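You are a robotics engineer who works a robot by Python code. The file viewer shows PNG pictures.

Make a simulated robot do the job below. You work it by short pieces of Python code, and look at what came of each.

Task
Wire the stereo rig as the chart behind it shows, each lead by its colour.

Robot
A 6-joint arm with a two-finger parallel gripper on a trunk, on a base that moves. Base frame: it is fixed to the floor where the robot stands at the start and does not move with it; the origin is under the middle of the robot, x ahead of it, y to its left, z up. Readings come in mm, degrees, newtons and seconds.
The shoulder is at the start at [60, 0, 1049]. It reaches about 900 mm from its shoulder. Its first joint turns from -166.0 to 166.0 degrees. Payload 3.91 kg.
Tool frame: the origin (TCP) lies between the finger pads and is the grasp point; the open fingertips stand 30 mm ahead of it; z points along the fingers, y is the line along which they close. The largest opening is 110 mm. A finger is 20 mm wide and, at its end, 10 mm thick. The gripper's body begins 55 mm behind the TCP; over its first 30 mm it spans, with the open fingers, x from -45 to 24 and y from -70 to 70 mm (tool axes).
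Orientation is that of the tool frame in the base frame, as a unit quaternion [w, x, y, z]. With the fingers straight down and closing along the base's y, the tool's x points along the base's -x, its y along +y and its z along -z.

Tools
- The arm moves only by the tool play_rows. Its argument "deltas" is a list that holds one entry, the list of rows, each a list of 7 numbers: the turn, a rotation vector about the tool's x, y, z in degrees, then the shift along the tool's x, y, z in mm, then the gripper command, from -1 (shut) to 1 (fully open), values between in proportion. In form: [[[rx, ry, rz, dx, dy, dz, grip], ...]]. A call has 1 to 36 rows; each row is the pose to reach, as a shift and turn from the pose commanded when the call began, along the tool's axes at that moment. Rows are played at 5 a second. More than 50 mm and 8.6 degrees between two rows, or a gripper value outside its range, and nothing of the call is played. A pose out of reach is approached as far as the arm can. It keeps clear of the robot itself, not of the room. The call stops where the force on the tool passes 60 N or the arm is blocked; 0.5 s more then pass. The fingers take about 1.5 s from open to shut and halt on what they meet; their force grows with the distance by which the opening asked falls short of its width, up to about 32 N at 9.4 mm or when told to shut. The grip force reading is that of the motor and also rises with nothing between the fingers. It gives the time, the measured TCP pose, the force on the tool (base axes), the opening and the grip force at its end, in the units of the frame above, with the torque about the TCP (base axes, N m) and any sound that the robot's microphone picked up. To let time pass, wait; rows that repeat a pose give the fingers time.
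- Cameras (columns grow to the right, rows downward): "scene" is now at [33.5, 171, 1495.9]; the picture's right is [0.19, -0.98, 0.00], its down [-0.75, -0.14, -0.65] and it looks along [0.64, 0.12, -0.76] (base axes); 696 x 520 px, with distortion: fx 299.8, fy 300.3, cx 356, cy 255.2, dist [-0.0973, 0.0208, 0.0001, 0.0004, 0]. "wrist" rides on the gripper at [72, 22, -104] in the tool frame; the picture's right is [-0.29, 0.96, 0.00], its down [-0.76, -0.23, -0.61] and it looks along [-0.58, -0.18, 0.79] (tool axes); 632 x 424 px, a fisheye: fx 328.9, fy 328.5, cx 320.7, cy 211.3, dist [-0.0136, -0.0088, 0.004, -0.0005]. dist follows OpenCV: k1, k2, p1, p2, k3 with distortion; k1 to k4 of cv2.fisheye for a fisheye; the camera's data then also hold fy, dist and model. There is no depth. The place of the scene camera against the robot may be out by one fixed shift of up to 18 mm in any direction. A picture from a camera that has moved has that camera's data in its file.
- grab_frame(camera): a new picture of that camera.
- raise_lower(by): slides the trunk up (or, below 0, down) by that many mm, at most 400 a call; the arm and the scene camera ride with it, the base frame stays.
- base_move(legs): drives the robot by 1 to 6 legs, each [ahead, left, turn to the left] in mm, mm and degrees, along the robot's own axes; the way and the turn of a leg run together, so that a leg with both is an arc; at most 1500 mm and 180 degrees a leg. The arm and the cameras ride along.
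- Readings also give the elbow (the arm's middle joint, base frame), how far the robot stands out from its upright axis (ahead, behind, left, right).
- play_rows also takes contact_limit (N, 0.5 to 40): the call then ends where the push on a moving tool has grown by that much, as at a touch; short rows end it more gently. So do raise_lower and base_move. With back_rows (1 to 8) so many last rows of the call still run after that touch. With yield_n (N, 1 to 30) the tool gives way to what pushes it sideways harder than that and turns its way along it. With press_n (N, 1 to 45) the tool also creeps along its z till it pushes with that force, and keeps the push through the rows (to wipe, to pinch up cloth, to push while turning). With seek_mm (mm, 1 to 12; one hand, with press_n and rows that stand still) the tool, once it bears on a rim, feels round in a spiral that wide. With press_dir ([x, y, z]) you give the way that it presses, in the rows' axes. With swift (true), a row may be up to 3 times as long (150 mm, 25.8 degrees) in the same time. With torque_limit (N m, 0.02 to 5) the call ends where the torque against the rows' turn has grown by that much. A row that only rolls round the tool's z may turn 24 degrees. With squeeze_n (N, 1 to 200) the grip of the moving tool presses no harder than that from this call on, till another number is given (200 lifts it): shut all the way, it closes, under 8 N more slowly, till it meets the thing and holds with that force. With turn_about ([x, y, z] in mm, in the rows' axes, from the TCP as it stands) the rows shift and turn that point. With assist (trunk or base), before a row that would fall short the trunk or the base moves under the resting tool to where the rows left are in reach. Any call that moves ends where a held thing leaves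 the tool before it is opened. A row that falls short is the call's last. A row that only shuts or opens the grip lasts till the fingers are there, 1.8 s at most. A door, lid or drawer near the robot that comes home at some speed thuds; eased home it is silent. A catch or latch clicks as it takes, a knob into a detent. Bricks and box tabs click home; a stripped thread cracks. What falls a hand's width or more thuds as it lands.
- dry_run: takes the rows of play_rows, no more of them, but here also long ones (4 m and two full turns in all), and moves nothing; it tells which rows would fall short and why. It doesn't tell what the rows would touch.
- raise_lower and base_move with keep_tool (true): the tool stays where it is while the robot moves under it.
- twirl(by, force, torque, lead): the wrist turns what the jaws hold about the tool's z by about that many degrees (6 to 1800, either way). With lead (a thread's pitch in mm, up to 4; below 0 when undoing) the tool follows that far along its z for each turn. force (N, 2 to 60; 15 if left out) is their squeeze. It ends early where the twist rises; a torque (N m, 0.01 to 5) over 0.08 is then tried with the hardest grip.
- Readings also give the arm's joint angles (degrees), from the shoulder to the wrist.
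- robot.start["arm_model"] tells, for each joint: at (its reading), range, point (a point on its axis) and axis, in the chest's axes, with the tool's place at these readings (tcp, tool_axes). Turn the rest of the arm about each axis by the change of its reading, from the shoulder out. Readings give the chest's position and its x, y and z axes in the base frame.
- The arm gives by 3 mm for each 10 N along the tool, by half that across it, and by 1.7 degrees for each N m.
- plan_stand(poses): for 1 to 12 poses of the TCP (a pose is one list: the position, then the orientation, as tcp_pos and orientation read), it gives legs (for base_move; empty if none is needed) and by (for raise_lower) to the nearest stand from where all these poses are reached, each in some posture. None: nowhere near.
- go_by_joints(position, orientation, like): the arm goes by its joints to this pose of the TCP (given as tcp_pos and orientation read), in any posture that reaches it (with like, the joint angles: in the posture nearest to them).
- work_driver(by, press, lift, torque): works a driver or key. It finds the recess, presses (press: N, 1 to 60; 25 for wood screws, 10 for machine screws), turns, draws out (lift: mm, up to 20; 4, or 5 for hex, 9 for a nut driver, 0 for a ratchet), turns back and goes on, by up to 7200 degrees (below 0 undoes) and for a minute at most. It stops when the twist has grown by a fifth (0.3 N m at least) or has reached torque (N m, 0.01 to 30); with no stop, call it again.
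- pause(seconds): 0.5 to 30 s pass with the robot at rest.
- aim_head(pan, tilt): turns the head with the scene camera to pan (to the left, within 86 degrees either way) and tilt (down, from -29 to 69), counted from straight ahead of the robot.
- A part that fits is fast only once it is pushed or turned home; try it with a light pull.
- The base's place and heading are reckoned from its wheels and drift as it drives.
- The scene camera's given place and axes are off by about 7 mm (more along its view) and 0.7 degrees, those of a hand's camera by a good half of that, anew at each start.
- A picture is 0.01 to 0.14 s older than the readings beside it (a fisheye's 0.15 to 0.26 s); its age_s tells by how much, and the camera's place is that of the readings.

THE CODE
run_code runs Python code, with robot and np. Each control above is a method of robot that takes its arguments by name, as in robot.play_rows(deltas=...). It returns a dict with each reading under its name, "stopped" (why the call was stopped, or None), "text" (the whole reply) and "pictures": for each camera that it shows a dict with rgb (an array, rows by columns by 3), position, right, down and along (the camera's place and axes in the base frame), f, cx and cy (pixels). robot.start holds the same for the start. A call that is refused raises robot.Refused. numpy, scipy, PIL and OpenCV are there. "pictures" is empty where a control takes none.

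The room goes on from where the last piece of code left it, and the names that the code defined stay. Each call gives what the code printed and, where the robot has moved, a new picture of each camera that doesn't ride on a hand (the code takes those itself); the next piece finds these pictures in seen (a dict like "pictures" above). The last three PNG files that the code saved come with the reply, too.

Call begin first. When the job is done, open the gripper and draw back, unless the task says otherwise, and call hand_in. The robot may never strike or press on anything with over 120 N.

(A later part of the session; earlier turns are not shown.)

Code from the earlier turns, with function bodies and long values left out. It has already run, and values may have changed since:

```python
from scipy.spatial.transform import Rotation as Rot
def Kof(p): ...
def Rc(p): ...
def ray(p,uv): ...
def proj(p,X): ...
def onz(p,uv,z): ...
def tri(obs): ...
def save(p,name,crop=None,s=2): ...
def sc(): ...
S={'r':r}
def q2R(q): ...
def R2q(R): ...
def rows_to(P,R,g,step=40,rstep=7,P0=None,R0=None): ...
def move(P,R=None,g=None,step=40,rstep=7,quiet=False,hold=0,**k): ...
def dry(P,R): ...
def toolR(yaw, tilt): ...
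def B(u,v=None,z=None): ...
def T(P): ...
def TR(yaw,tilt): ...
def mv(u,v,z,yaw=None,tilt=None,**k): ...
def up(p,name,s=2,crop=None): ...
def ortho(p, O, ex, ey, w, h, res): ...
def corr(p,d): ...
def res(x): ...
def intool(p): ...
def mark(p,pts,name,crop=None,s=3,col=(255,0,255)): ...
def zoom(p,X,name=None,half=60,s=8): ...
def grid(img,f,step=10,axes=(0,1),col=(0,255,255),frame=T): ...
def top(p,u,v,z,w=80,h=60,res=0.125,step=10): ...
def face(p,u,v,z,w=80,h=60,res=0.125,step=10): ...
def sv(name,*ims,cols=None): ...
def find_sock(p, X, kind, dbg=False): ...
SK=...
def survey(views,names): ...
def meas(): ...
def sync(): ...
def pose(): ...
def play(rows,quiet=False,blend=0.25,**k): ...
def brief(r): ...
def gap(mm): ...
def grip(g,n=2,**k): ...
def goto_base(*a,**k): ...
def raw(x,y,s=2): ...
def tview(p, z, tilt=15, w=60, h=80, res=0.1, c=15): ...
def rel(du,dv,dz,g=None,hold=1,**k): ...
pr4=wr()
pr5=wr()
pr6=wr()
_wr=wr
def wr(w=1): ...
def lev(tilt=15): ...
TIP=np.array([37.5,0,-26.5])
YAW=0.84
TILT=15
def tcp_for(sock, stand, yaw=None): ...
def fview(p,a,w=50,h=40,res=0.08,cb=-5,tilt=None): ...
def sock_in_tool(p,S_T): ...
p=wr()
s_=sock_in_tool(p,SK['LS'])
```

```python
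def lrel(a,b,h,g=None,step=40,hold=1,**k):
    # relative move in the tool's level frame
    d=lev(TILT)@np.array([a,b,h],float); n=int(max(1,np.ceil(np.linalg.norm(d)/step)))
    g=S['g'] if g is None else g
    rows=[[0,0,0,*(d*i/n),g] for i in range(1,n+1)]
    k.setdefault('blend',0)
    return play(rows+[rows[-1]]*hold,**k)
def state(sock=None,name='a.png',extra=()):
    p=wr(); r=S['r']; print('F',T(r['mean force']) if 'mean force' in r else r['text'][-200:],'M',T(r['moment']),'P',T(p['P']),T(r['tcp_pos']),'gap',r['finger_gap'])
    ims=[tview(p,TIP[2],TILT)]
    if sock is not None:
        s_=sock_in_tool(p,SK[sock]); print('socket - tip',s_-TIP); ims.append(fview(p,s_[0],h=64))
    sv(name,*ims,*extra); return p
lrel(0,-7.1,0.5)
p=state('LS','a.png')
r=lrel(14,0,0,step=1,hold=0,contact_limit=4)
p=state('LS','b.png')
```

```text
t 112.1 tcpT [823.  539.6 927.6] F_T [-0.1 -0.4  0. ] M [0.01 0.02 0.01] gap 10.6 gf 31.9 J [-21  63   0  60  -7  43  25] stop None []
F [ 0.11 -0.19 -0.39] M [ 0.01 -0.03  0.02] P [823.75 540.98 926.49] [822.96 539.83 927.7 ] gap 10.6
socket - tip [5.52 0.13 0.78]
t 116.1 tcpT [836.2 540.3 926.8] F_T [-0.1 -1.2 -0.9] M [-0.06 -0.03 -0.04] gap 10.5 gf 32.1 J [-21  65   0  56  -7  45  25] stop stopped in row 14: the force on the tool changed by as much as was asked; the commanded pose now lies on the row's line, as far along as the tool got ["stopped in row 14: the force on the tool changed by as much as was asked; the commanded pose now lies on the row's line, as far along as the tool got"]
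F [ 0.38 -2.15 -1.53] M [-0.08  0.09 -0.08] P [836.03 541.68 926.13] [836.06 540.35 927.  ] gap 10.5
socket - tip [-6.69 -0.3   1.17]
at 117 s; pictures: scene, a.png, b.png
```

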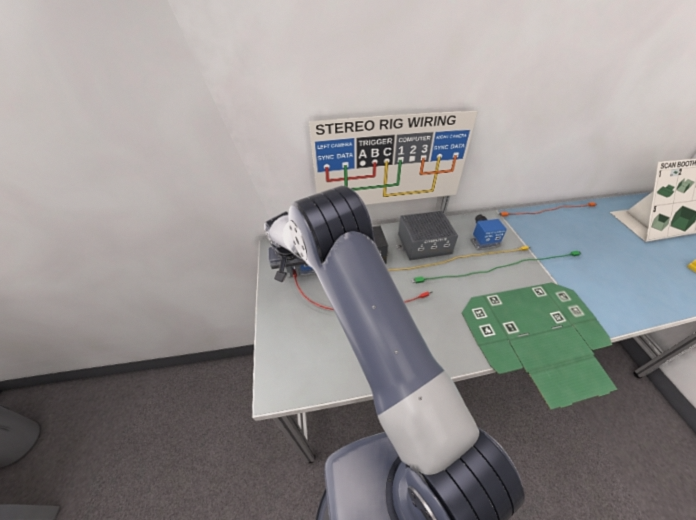

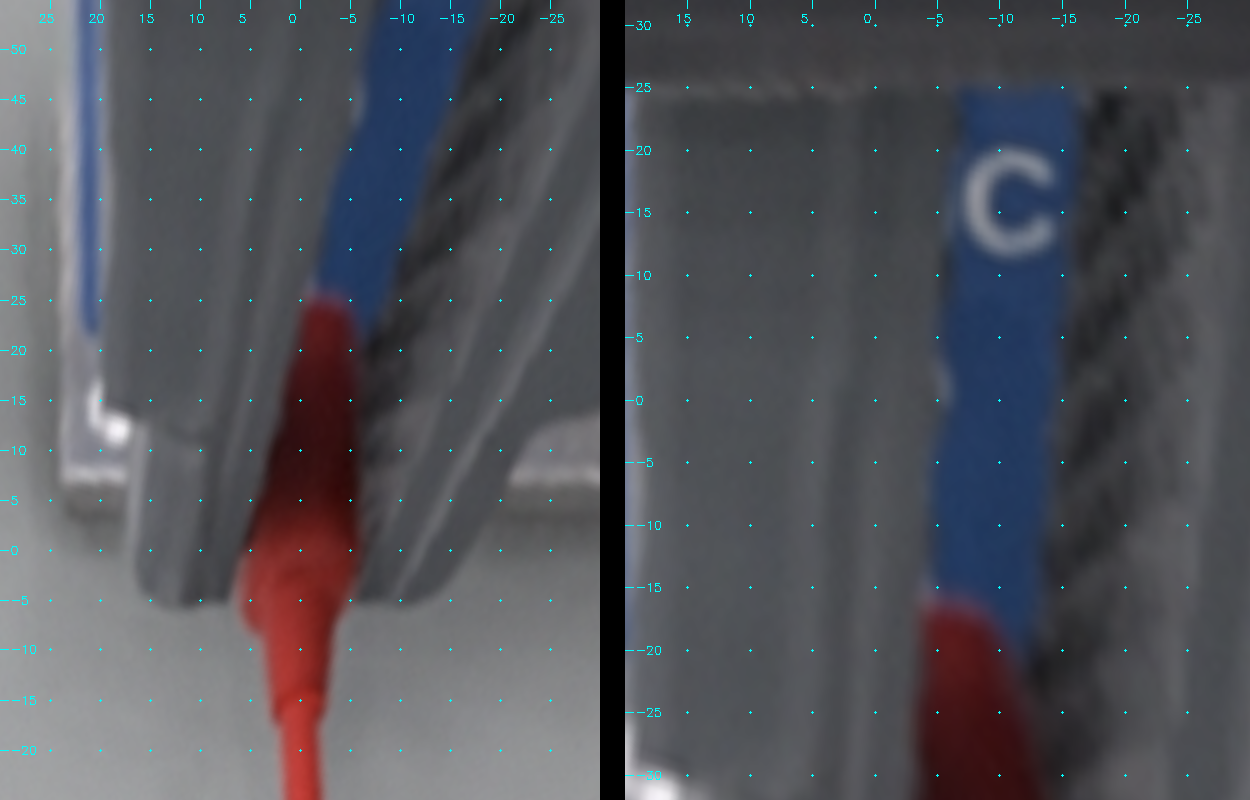

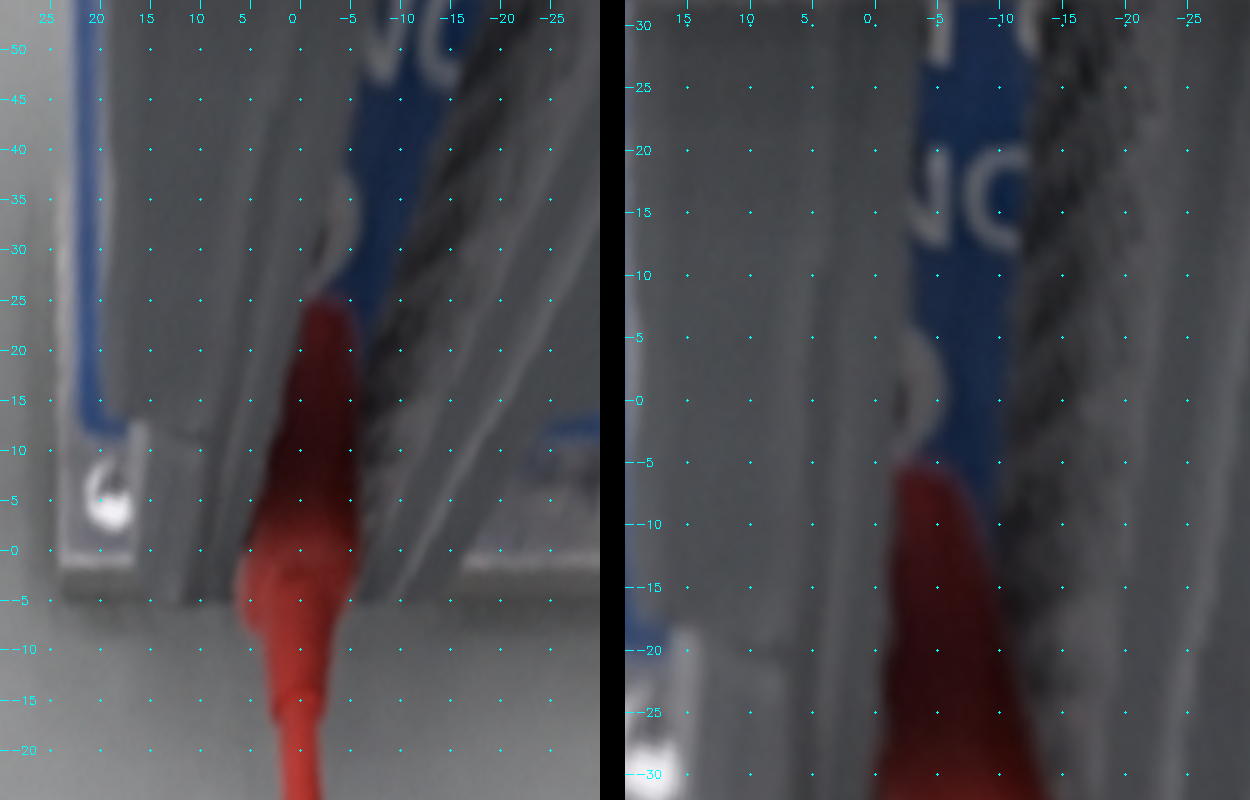

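```python
lrel(0,-0.35,-0.4)
for i in range(5):
    r=lrel(2,0,0,step=1,hold=2)
    if T(r['ft_force'])[0]<-12: break
p=state('LS','b.png')
```

```text
t 117.1 tcpT [835.9 540.4 927. ] F_T [ 0.9 -2.5 -3.1] M [-0.05  0.06 -0.1 ] gap 10.5 gf 31.5 J [-21  65   0  56  -7  45  25] stop None []
t 118.0 tcpT [836.5 540.5 927.1] F_T [-2.9 -2.1 -1.7] M [-0.06  0.11 -0.08] gap 10.5 gf 31.9 J [-21  65   0  56  -7  46  25] stop None []
t 118.9 tcpT [837.5 540.7 927. ] F_T [-3.9 -1.8 -1.4] M [-0.05  0.12 -0.08] gap 10.5 gf 31.7 J [-21  65   0  56  -7  46  24] stop None []
t 119.8 tcpT [839.6 541.1 926.8] F_T [-3.5 -2.5 -1.6] M [-0.1   0.15 -0.07] gap 10.5 gf 31.9 J [-21  66   0  55  -7  46  24] stop None []
t 120.7 tcpT [840.9 541.2 927.8] F_T [-6.7 -2.5  0.2] M [-0.07  0.16 -0.09] gap 10.5 gf 32.0 J [-21  66   0  54  -7  46  24] stop None []
t 121.6 tcpT [842.5 540.9 927.4] F_T [-7.9 -2.6 -1.2] M [-0.06  0.26 -0.07] gap 10.5 gf 32.2 J [-21  66   0  54  -7  47  24] stop None []
F [-8.16 -2.14 -0.74] M [-0.04  0.23 -0.09] P [842.19 542.02 926.54] [842.48 540.94 927.4 ] gap 10.5
socket - tip [-12.64  -0.6    0.92]
at 122 s; pictures: scene, b.png
```

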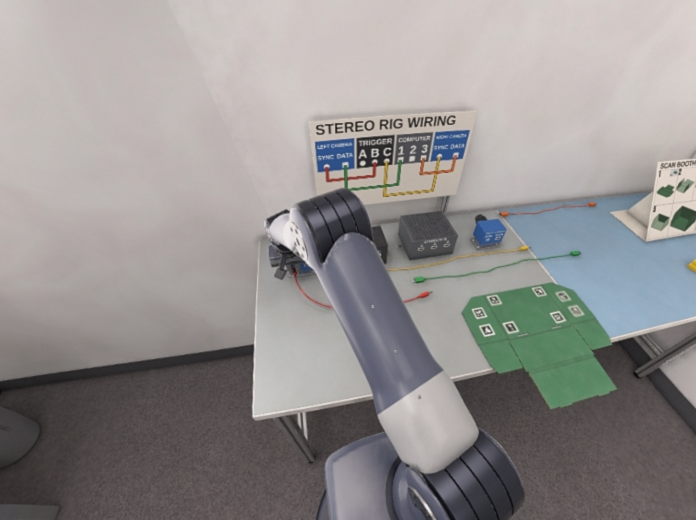

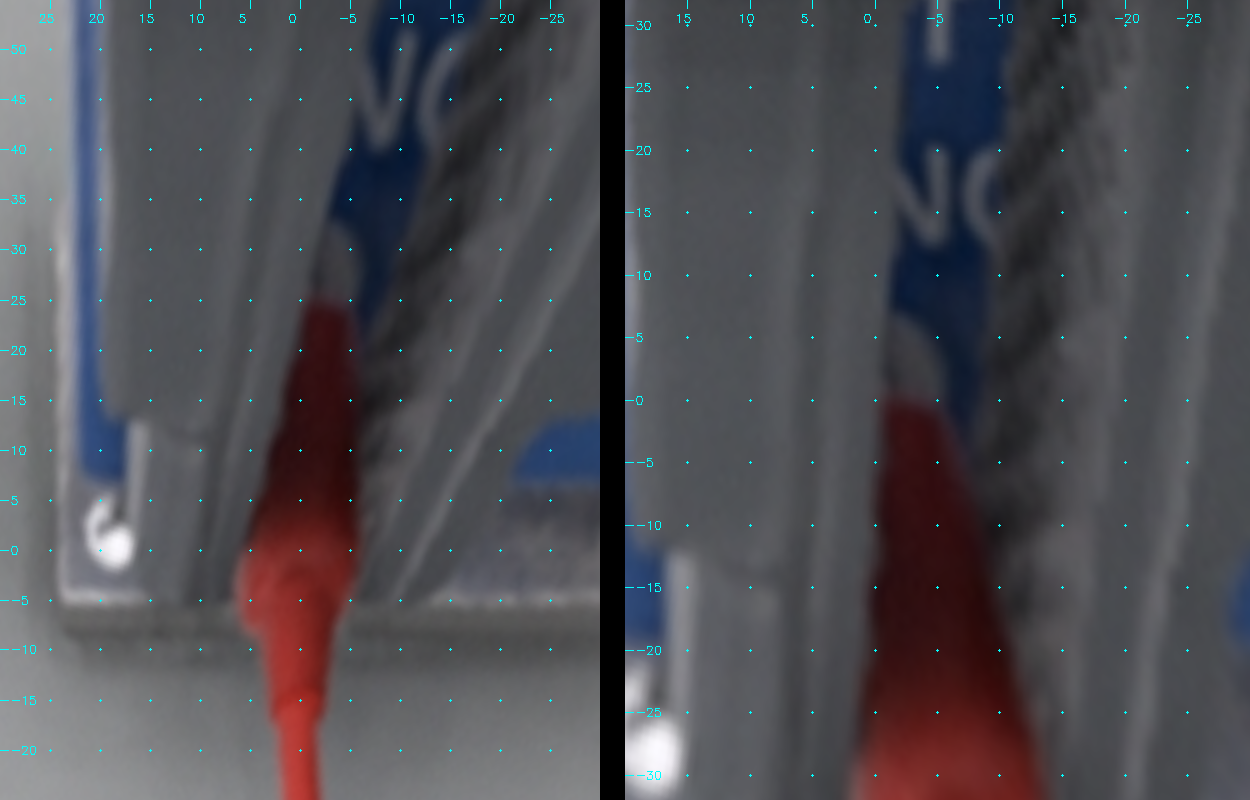

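```python
lrel(0,-0.4,0,quiet=True)
for i in range(7):
    r=lrel(1.5,0,0,step=1,hold=2)
    if T(r['mean force'])[0]<-17: break
p=state('LS','b.png')
```

```text
t 123.5 tcpT [842.9 540.5 927.3] F_T [-10.1  -1.9   1.4] M [-0.08  0.22 -0.05] gap 10.5 gf 32.1 J [-21  66   0  54  -6  47  24] stop None []
t 124.4 tcpT [843.5 540.5 927.4] F_T [-11.8  -1.2   1.9] M [-0.02  0.24 -0.04] gap 10.5 gf 32.0 J [-21  66   0  53  -6  47  24] stop None []
t 125.3 tcpT [846.2 540.9 926.6] F_T [-8.7 -2.  -0.5] M [-0.03  0.21 -0.08] gap 10.5 gf 32.1 J [-21  67   0  52  -6  48  24] stop None ['heard: snap']
t 126.2 tcpT [846.6 540.9 926.6] F_T [-9.3 -1.8 -0.4] M [-0.04  0.27 -0.06] gap 10.5 gf 31.9 J [-20  67   0  52  -6  48  24] stop None []
t 127.1 tcpT [846.7 540.9 926.6] F_T [-13.2  -2.1   1.8] M [-0.07  0.26 -0.06] gap 10.5 gf 32.3 J [-20  67   0  52  -6  48  24] stop None []
t 128.0 tcpT [846.8 541.  926.7] F_T [-18.2  -3.4   2.4] M [-0.06  0.29 -0.1 ] gap 10.5 gf 32.0 J [-20  67   0  52  -6  49  24] stop None []
F [-18.2   -3.22   2.28] M [-0.07  0.32 -0.09] P [848.3  542.72 927.46] [846.81 541.05 926.7 ] gap 10.5
socket - tip [-18.59  -1.15   0.  ]
at 129 s; pictures: scene, b.png
```

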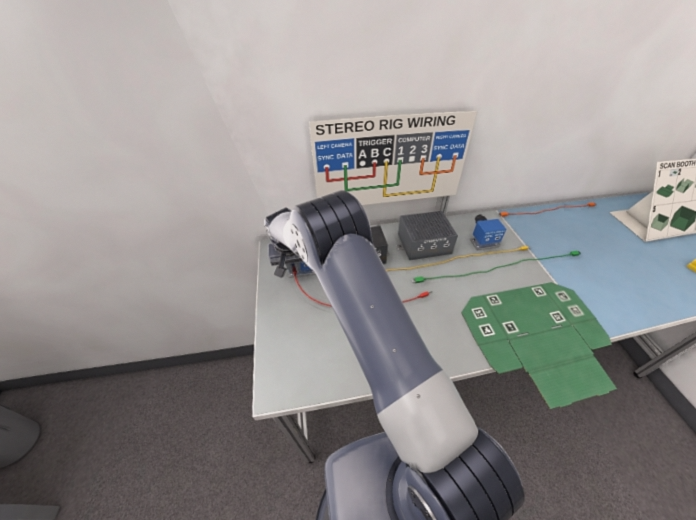

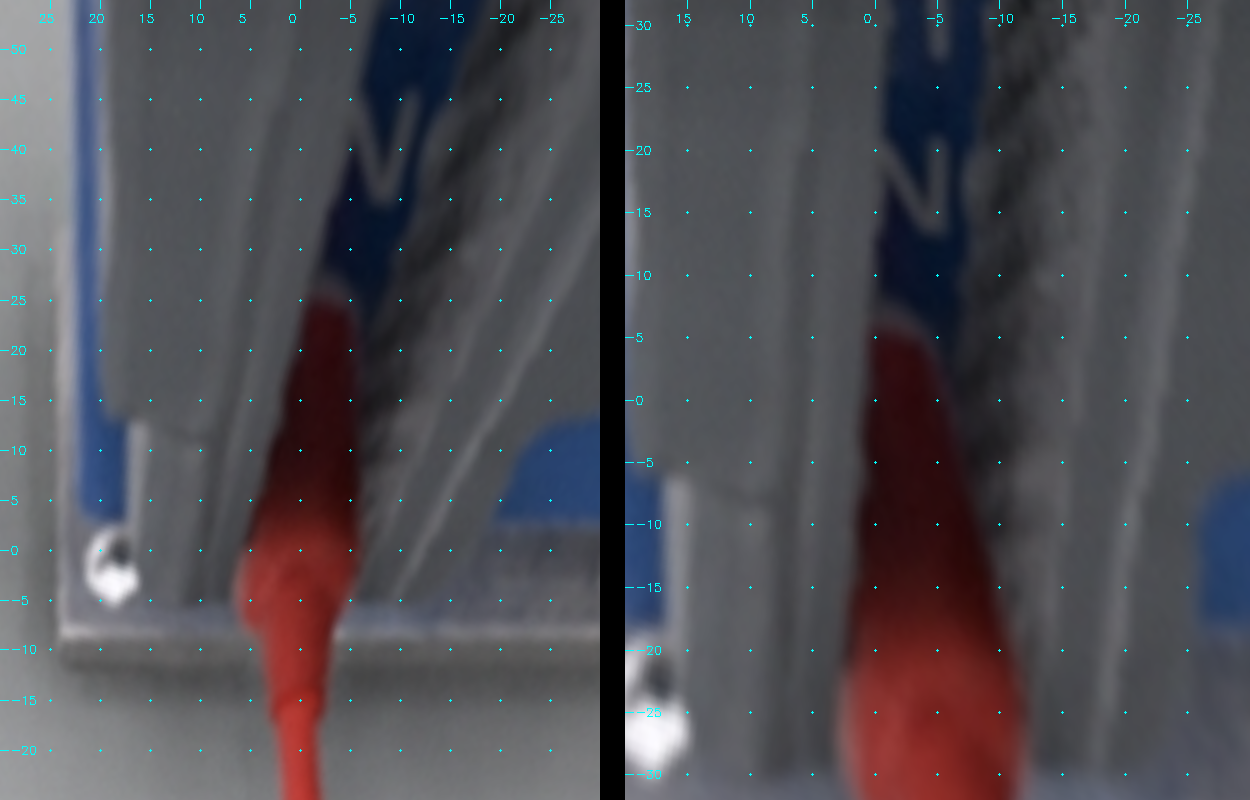

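```python
def relax(pull=2.0):
    for i in range(10):
        F=T(S['r'].get('mean force',S['r']['ft_force']))
        if F[0]>pull: break
        d=-min(2.5,max(0.7,(pull-F[0])*0.15))
        lrel(d,float(np.clip(F[1]*0.1,-.4,.4)),0,hold=2)
relax()
grip(gap(26),2)
p=wr(); a=tview(p,TIP[2])
lrel(-6,0,40,step=10)
p=wr(); up(p,'b.png'); sv('a.png',a,top(p,850,542,900.5))
```

```text
t 129.2 tcpT [846.8 541.  926.6] F_T [-14.   -1.6   2. ] M [-0.03  0.25 -0.05] gap 10.5 gf 31.9 J [-20  67   0  52  -6  48  24] stop None []
t 129.9 tcpT [846.6 540.8 926.5] F_T [-8.7 -0.8  0.1] M [-0.04  0.18 -0.03] gap 10.5 gf 31.9 J [-20  67   0  53  -6  47  24] stop None []
t 130.6 tcpT [846.6 540.8 926.4] F_T [-6.2 -0.7  0.3] M [-0.03  0.12 -0.03] gap 10.5 gf 32.2 J [-20  66   0  53  -6  47  24] stop None []
t 131.3 tcpT [846.5 540.9 926.3] F_T [-3.9 -0.5  0.3] M [-0.01  0.12 -0.01] gap 10.5 gf 31.8 J [-21  66   0  53  -7  47  24] stop None []
t 132.0 tcpT [846.4 540.8 926.2] F_T [-0.9 -1.  -0. ] M [-0.01  0.   -0.03] gap 10.5 gf 32.0 J [-21  66   0  54  -7  46  24] stop None []
t 132.7 tcpT [846.4 540.8 926.2] F_T [ 3.1 -0.4 -3.2] M [-0.04 -0.02 -0.02] gap 10.5 gf 32.3 J [-21  66   0  54  -7  46  24] stop None []
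t 133.9 tcpT [846.  541.  926.1] F_T [ 0.6 -0.4  0.3] M [ 0.    0.   -0.02] gap 25.6 gf 0.0 J [-21  66   0  54  -7  46  24] stop None []
t 135.8 tcpT [840.  540.2 967.4] F_T [-0.1 -0.   0.4] M [-0.    0.01  0.  ] gap 25.6 gf 0.1 J [-21  61   0  56  -7  49  24] stop None []
at 136 s; pictures: scene, b.png, a.png
```

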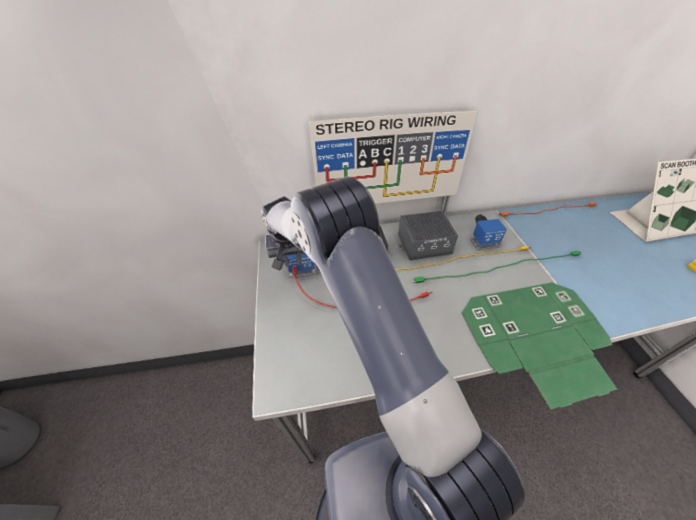

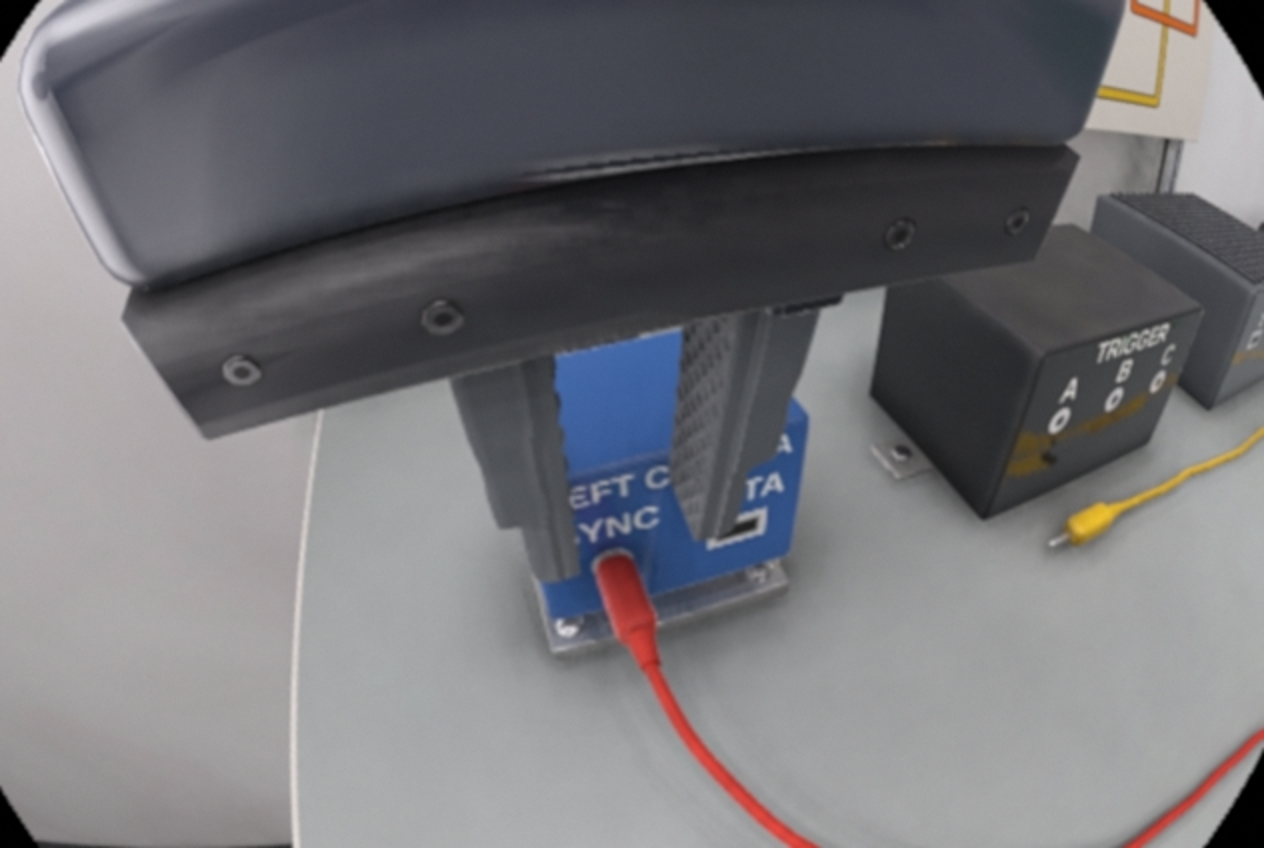

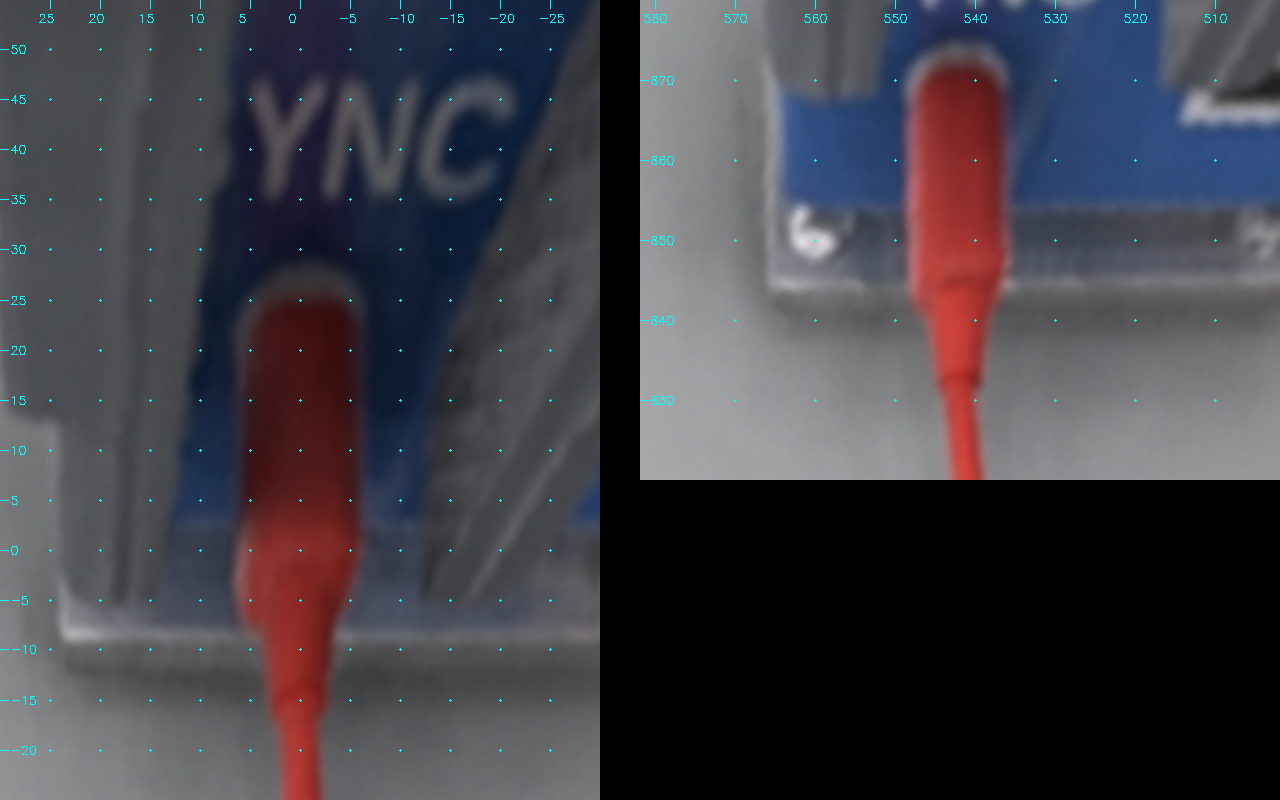

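```python
ZT=849.5
mv(790,450,990,20,15,quiet=True,g=gap(34))
mv(781,200,950,90,15,quiet=True)
mv(781,150,905,90,15,hold=1)
p=wr(); up(p,'b.png'); sv('a.png',top(p,781,160,ZT+4.5),top(p,781,160,ZT+9))
```

```text
t 141.5 tcpT [781.1 150.8 906. ] F_T [ 0.1 -0.4  0.1] M [ 0.01 -0.04  0.01] gap 33.6 gf 0.0 J [  23   68    0   54   15   65 -120] stop None []
at 142 s; pictures: scene, b.png, a.png
```

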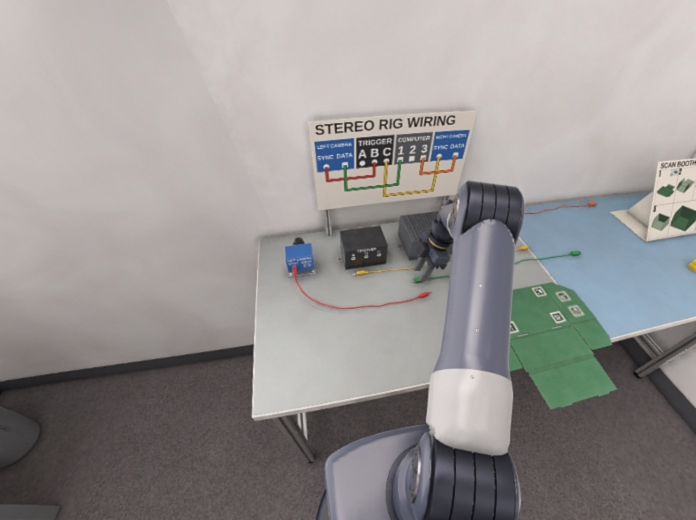

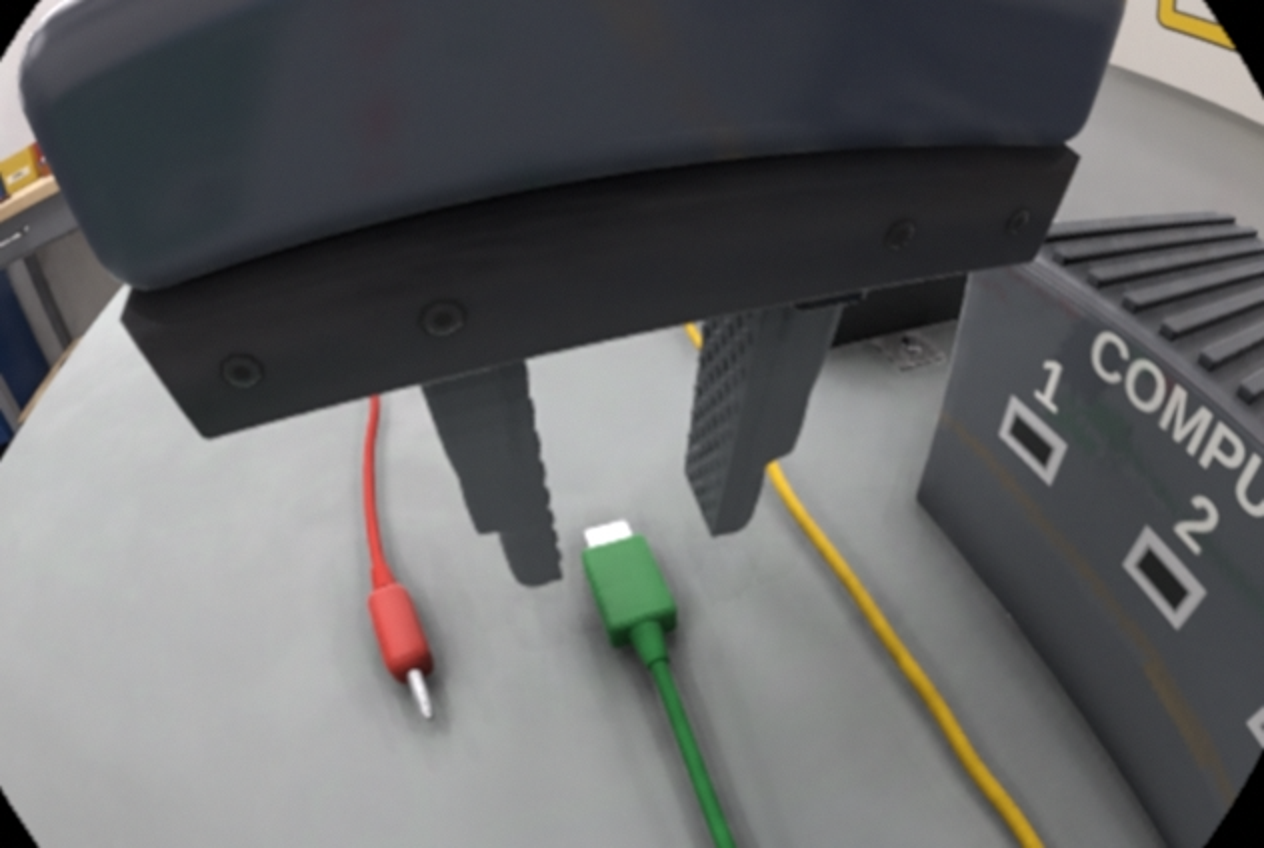

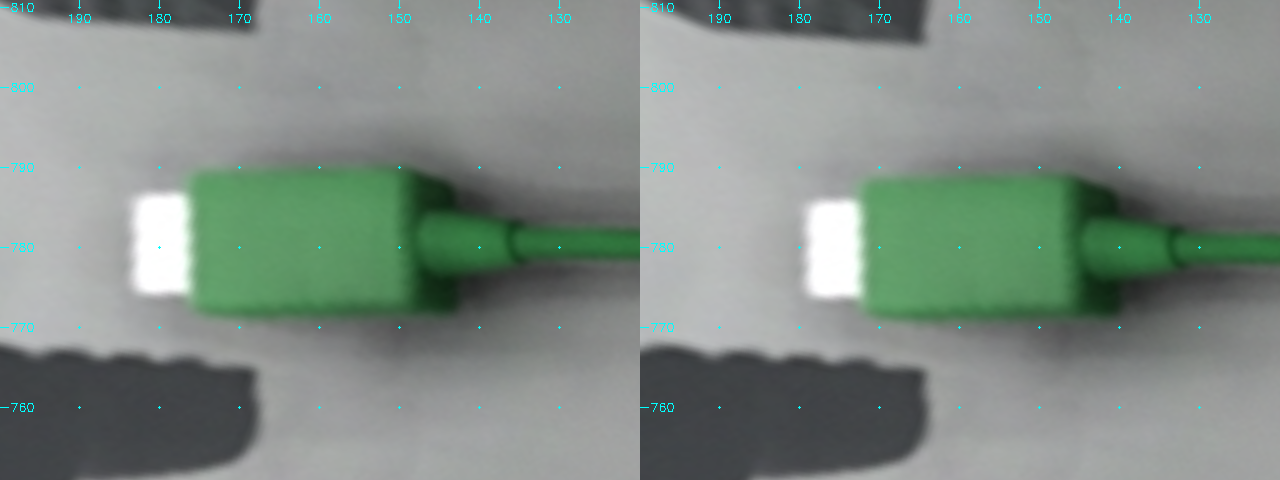

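```python
def down():
    P=T(S['cP']); mv(P[0],P[1],889,step=8,quiet=True,blend=0)
    r=lrel(0,0,-12,step=1,hold=0,contact_limit=2.5,quiet=True)
    p=wr(); print('touch',T(p['P']),T(S['r']['tcp_pos']),T(S['r']['mean force'])); return p
mv(780.3,149.5,895,90,15,quiet=True)
p=down(); pg3=p
sv('a.png',tview(p,-27),tview(p,-22.5))
```

```text
t 145.6 tcpT [779.9 148.1 880.9] F_T [ 1.1 -0.8 -1.4] M [ 0.01 -0.   -0.05] gap 33.6 gf 0.1 J [  23   71    0   53   16   63 -121] stop stopped in row 10: the force on the tool changed by as much as was asked; the commanded pose now lies on the row's line, as far along as the tool got ["stopped in row 10: the force on the tool changed by as much as was asked; the commanded pose now lies on the row's line, as far along as the tool got"]
touch [782.46 149.65 882.44] [779.94 148.1  880.9 ] [-0.19  0.24  0.22]
at 146 s; pictures: scene, a.png
```

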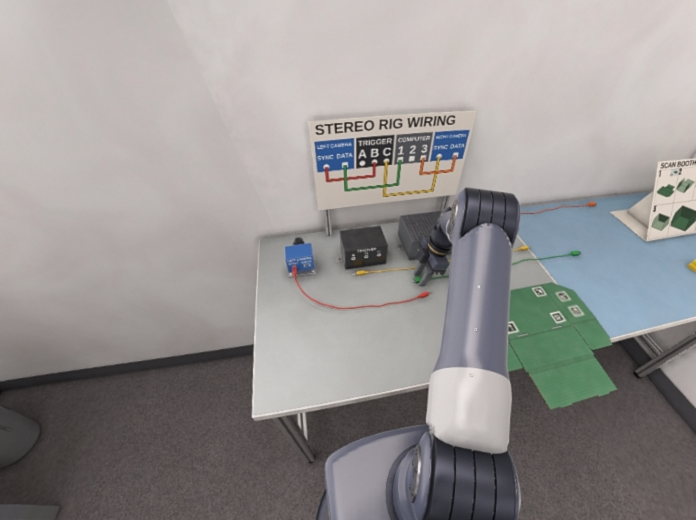

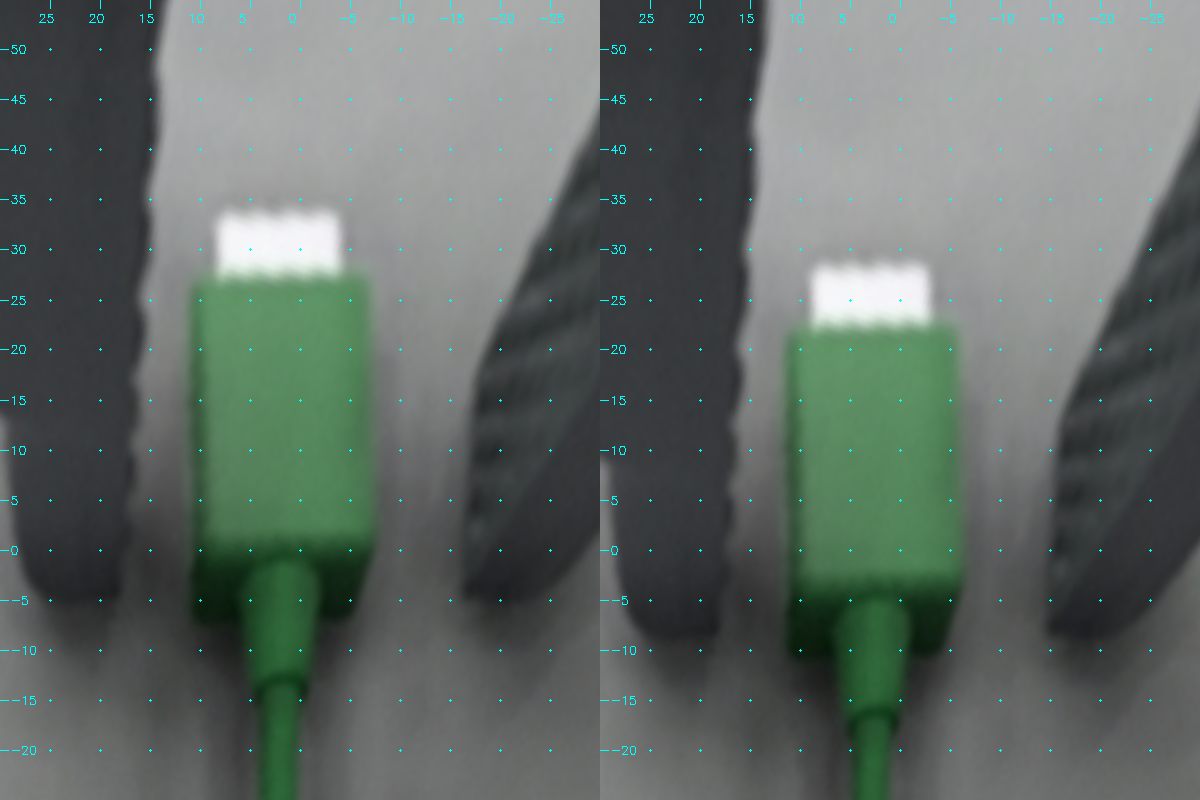

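```python
lrel(0,2.2,0.4)
a=tview(wr(),-27.4)
grip(-1,3)
b=tview(wr(),-27.4)
lrel(0,0,35,step=10)
c=tview(wr(),-27.4)
sv('a.png',a,b,c)
```

```text
t 146.5 tcpT [779.1 148.9 882.7] F_T [-0.1 -0.2  0.1] M [ 0.02  0.01 -0.01] gap 33.6 gf 0.0 J [  23   70    0   54   16   63 -121] stop None []
t 148.2 tcpT [779.1 149.  882.8] F_T [ 0. -0. -0.] M [-0.03  0.    0.01] gap 16.8 gf 32.2 J [  23   70    0   54   16   63 -121] stop None []
t 149.9 tcpT [779.3 147.7 917.2] F_T [-0.6 -0.7  0.3] M [-0.01 -0.02 -0.01] gap 16.8 gf 31.5 J [  23   67    0   55   15   66 -120] stop None []
at 150 s; pictures: scene, a.png
```

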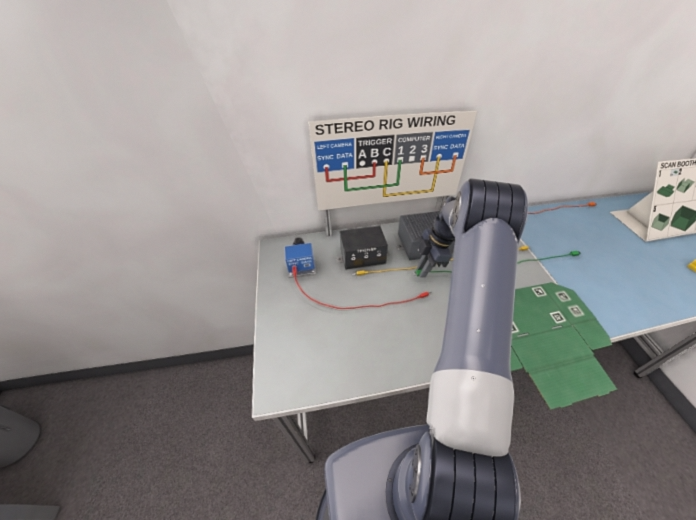

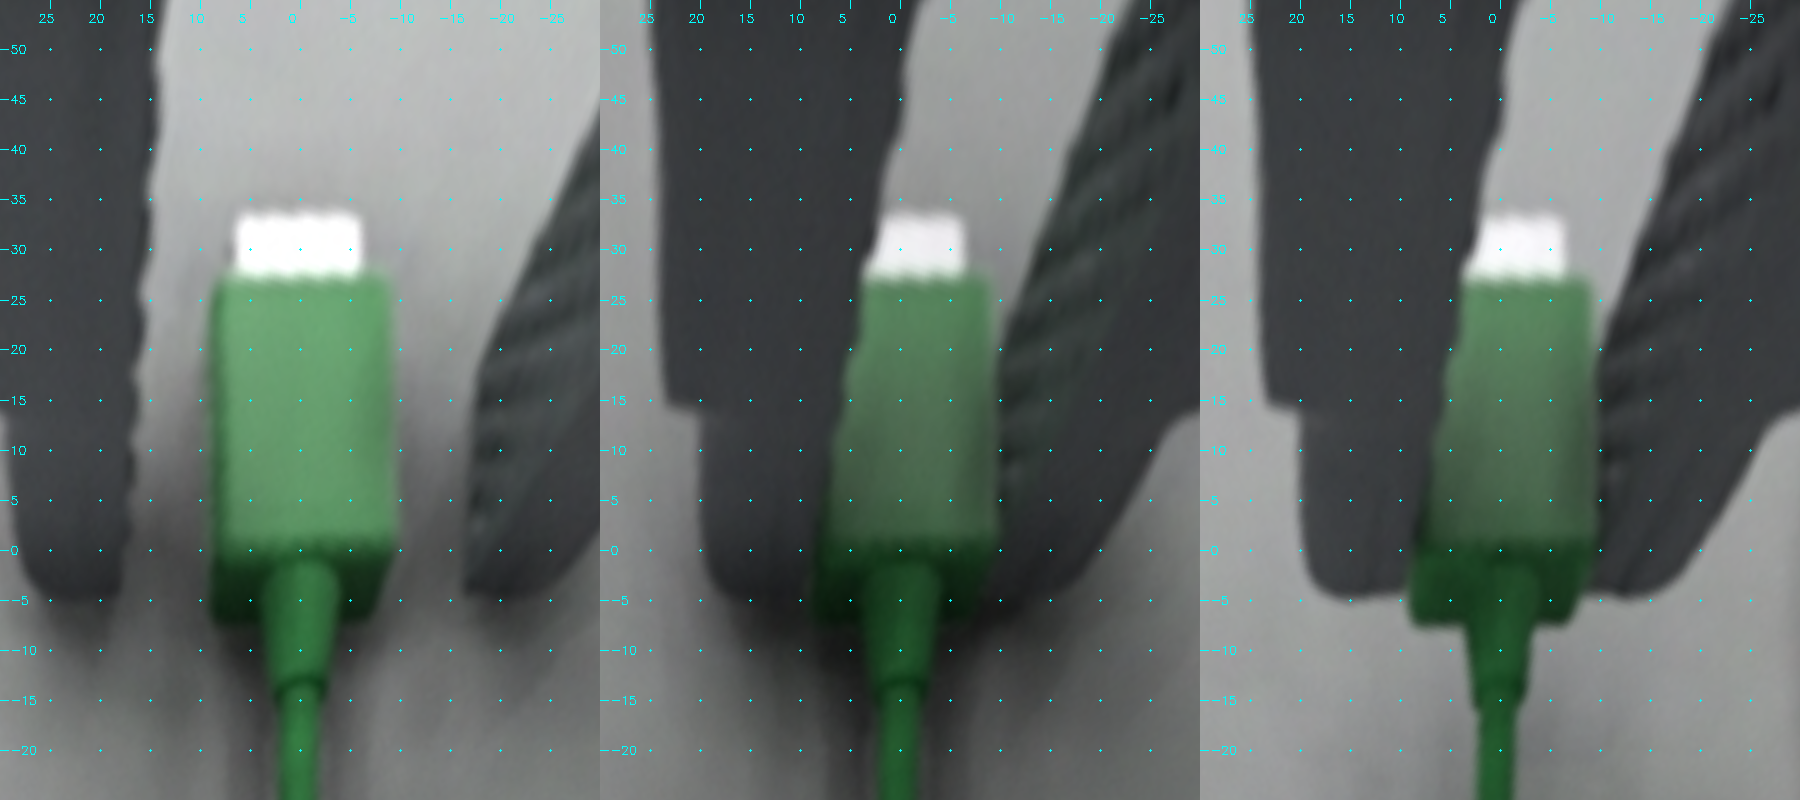

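```python
TIP=np.array([33.5,0,-27.4])
SK['LS']=np.array([868.2,541.6,900.2]); SK['LD']=np.array([868.8,501.8,900.1])
mv(778,300,940,90,15,step=20,quiet=True)
mv(778,495,945,90,15,step=20,quiet=True)
mv(800,500,945,YAW,15,step=15,rstep=5,quiet=True)
mv(*tcp_for(SK['LD'],8)+[0,8,0],YAW,15,step=8,hold=1)
p=state('LD'); up(p,'b.png')
```

```text
t 160.8 tcpT [827.7 509.4 926.9] F_T [ 0.2 -1.1 -0.7] M [-0.02 -0.01 -0.01] gap 16.9 gf 32.2 J [-18  62   0  62  -7  41  22] stop None []
F [-0.06  0.26 -0.28] M [0.02 0.01 0.02] P [826.59 510.47 927.37] [826.19 510.01 926.4 ] gap 16.9
socket - tip [ 8.46 -9.32 -0.05]
at 161 s; pictures: scene, a.png, b.png
```

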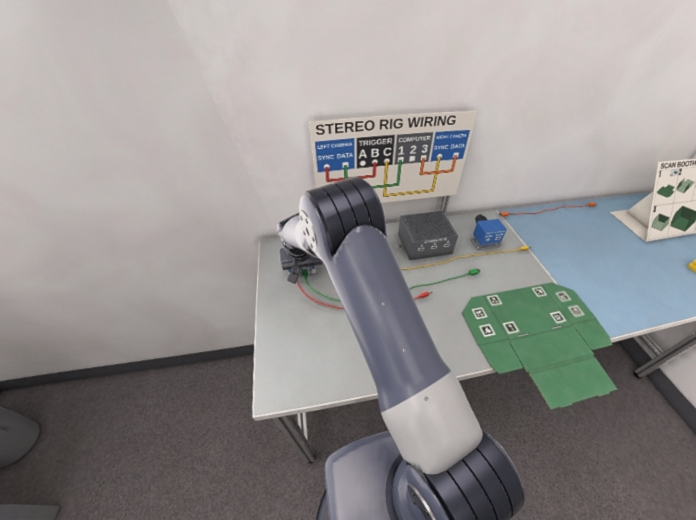

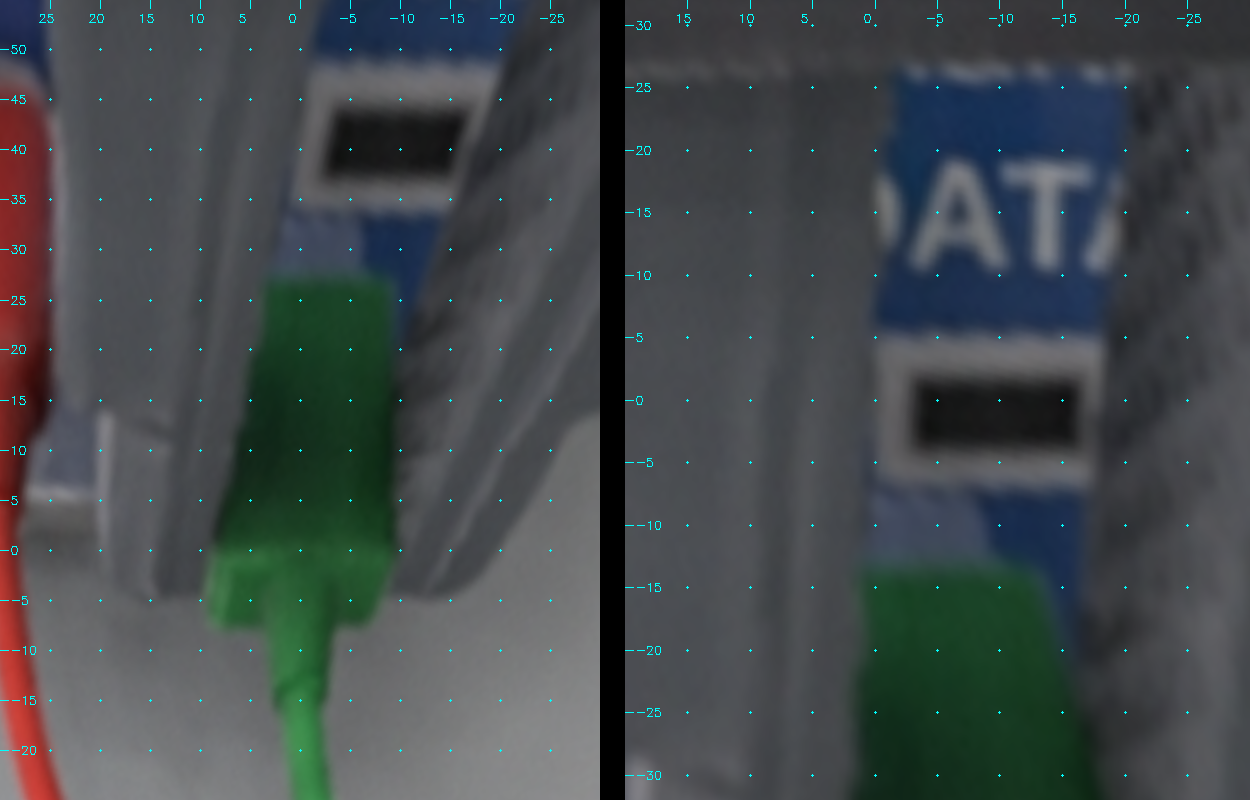

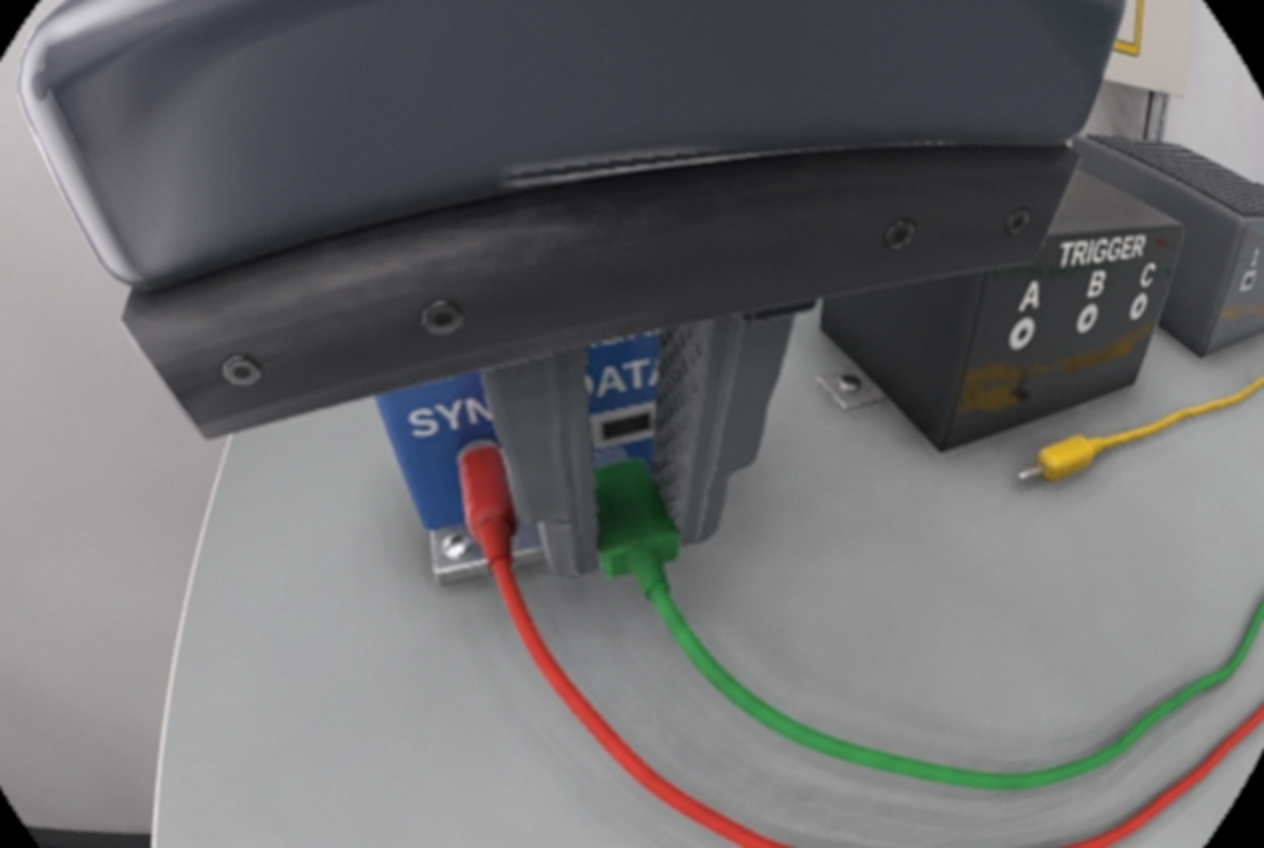

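```python
lrel(0,-9.5,-0.9)
r=lrel(15,0,0,step=1,hold=0,contact_limit=4)
p=state('LD')
```

```text
t 162.8 tcpT [826.6 497.9 926.3] F_T [-1.2  0.4 -1.1] M [-0.02  0.02  0.01] gap 16.9 gf 31.4 J [-17  62   0  63  -7  41  21] stop None []
t 165.9 tcpT [837.  497.9 926. ] F_T [-0.4  0.5 -0.8] M [ 0.01 -0.03  0.02] gap 16.9 gf 32.0 J [-17  63   0  60  -6  43  20] stop stopped in row 13: the force on the tool changed by as much as was asked; the commanded pose now lies on the row's line, as far along as the tool got ["stopped in row 13: the force on the tool changed by as much as was asked; the commanded pose now lies on the row's line, as far along as the tool got"]
F [-1.12  0.21 -0.16] M [-0.02 -0.    0.  ] P [837.26 498.78 927.1 ] [836.52 496.51 927.7 ] gap 16.8
socket - tip [-1.96  2.84  0.38]
at 166 s; pictures: scene, a.png
```

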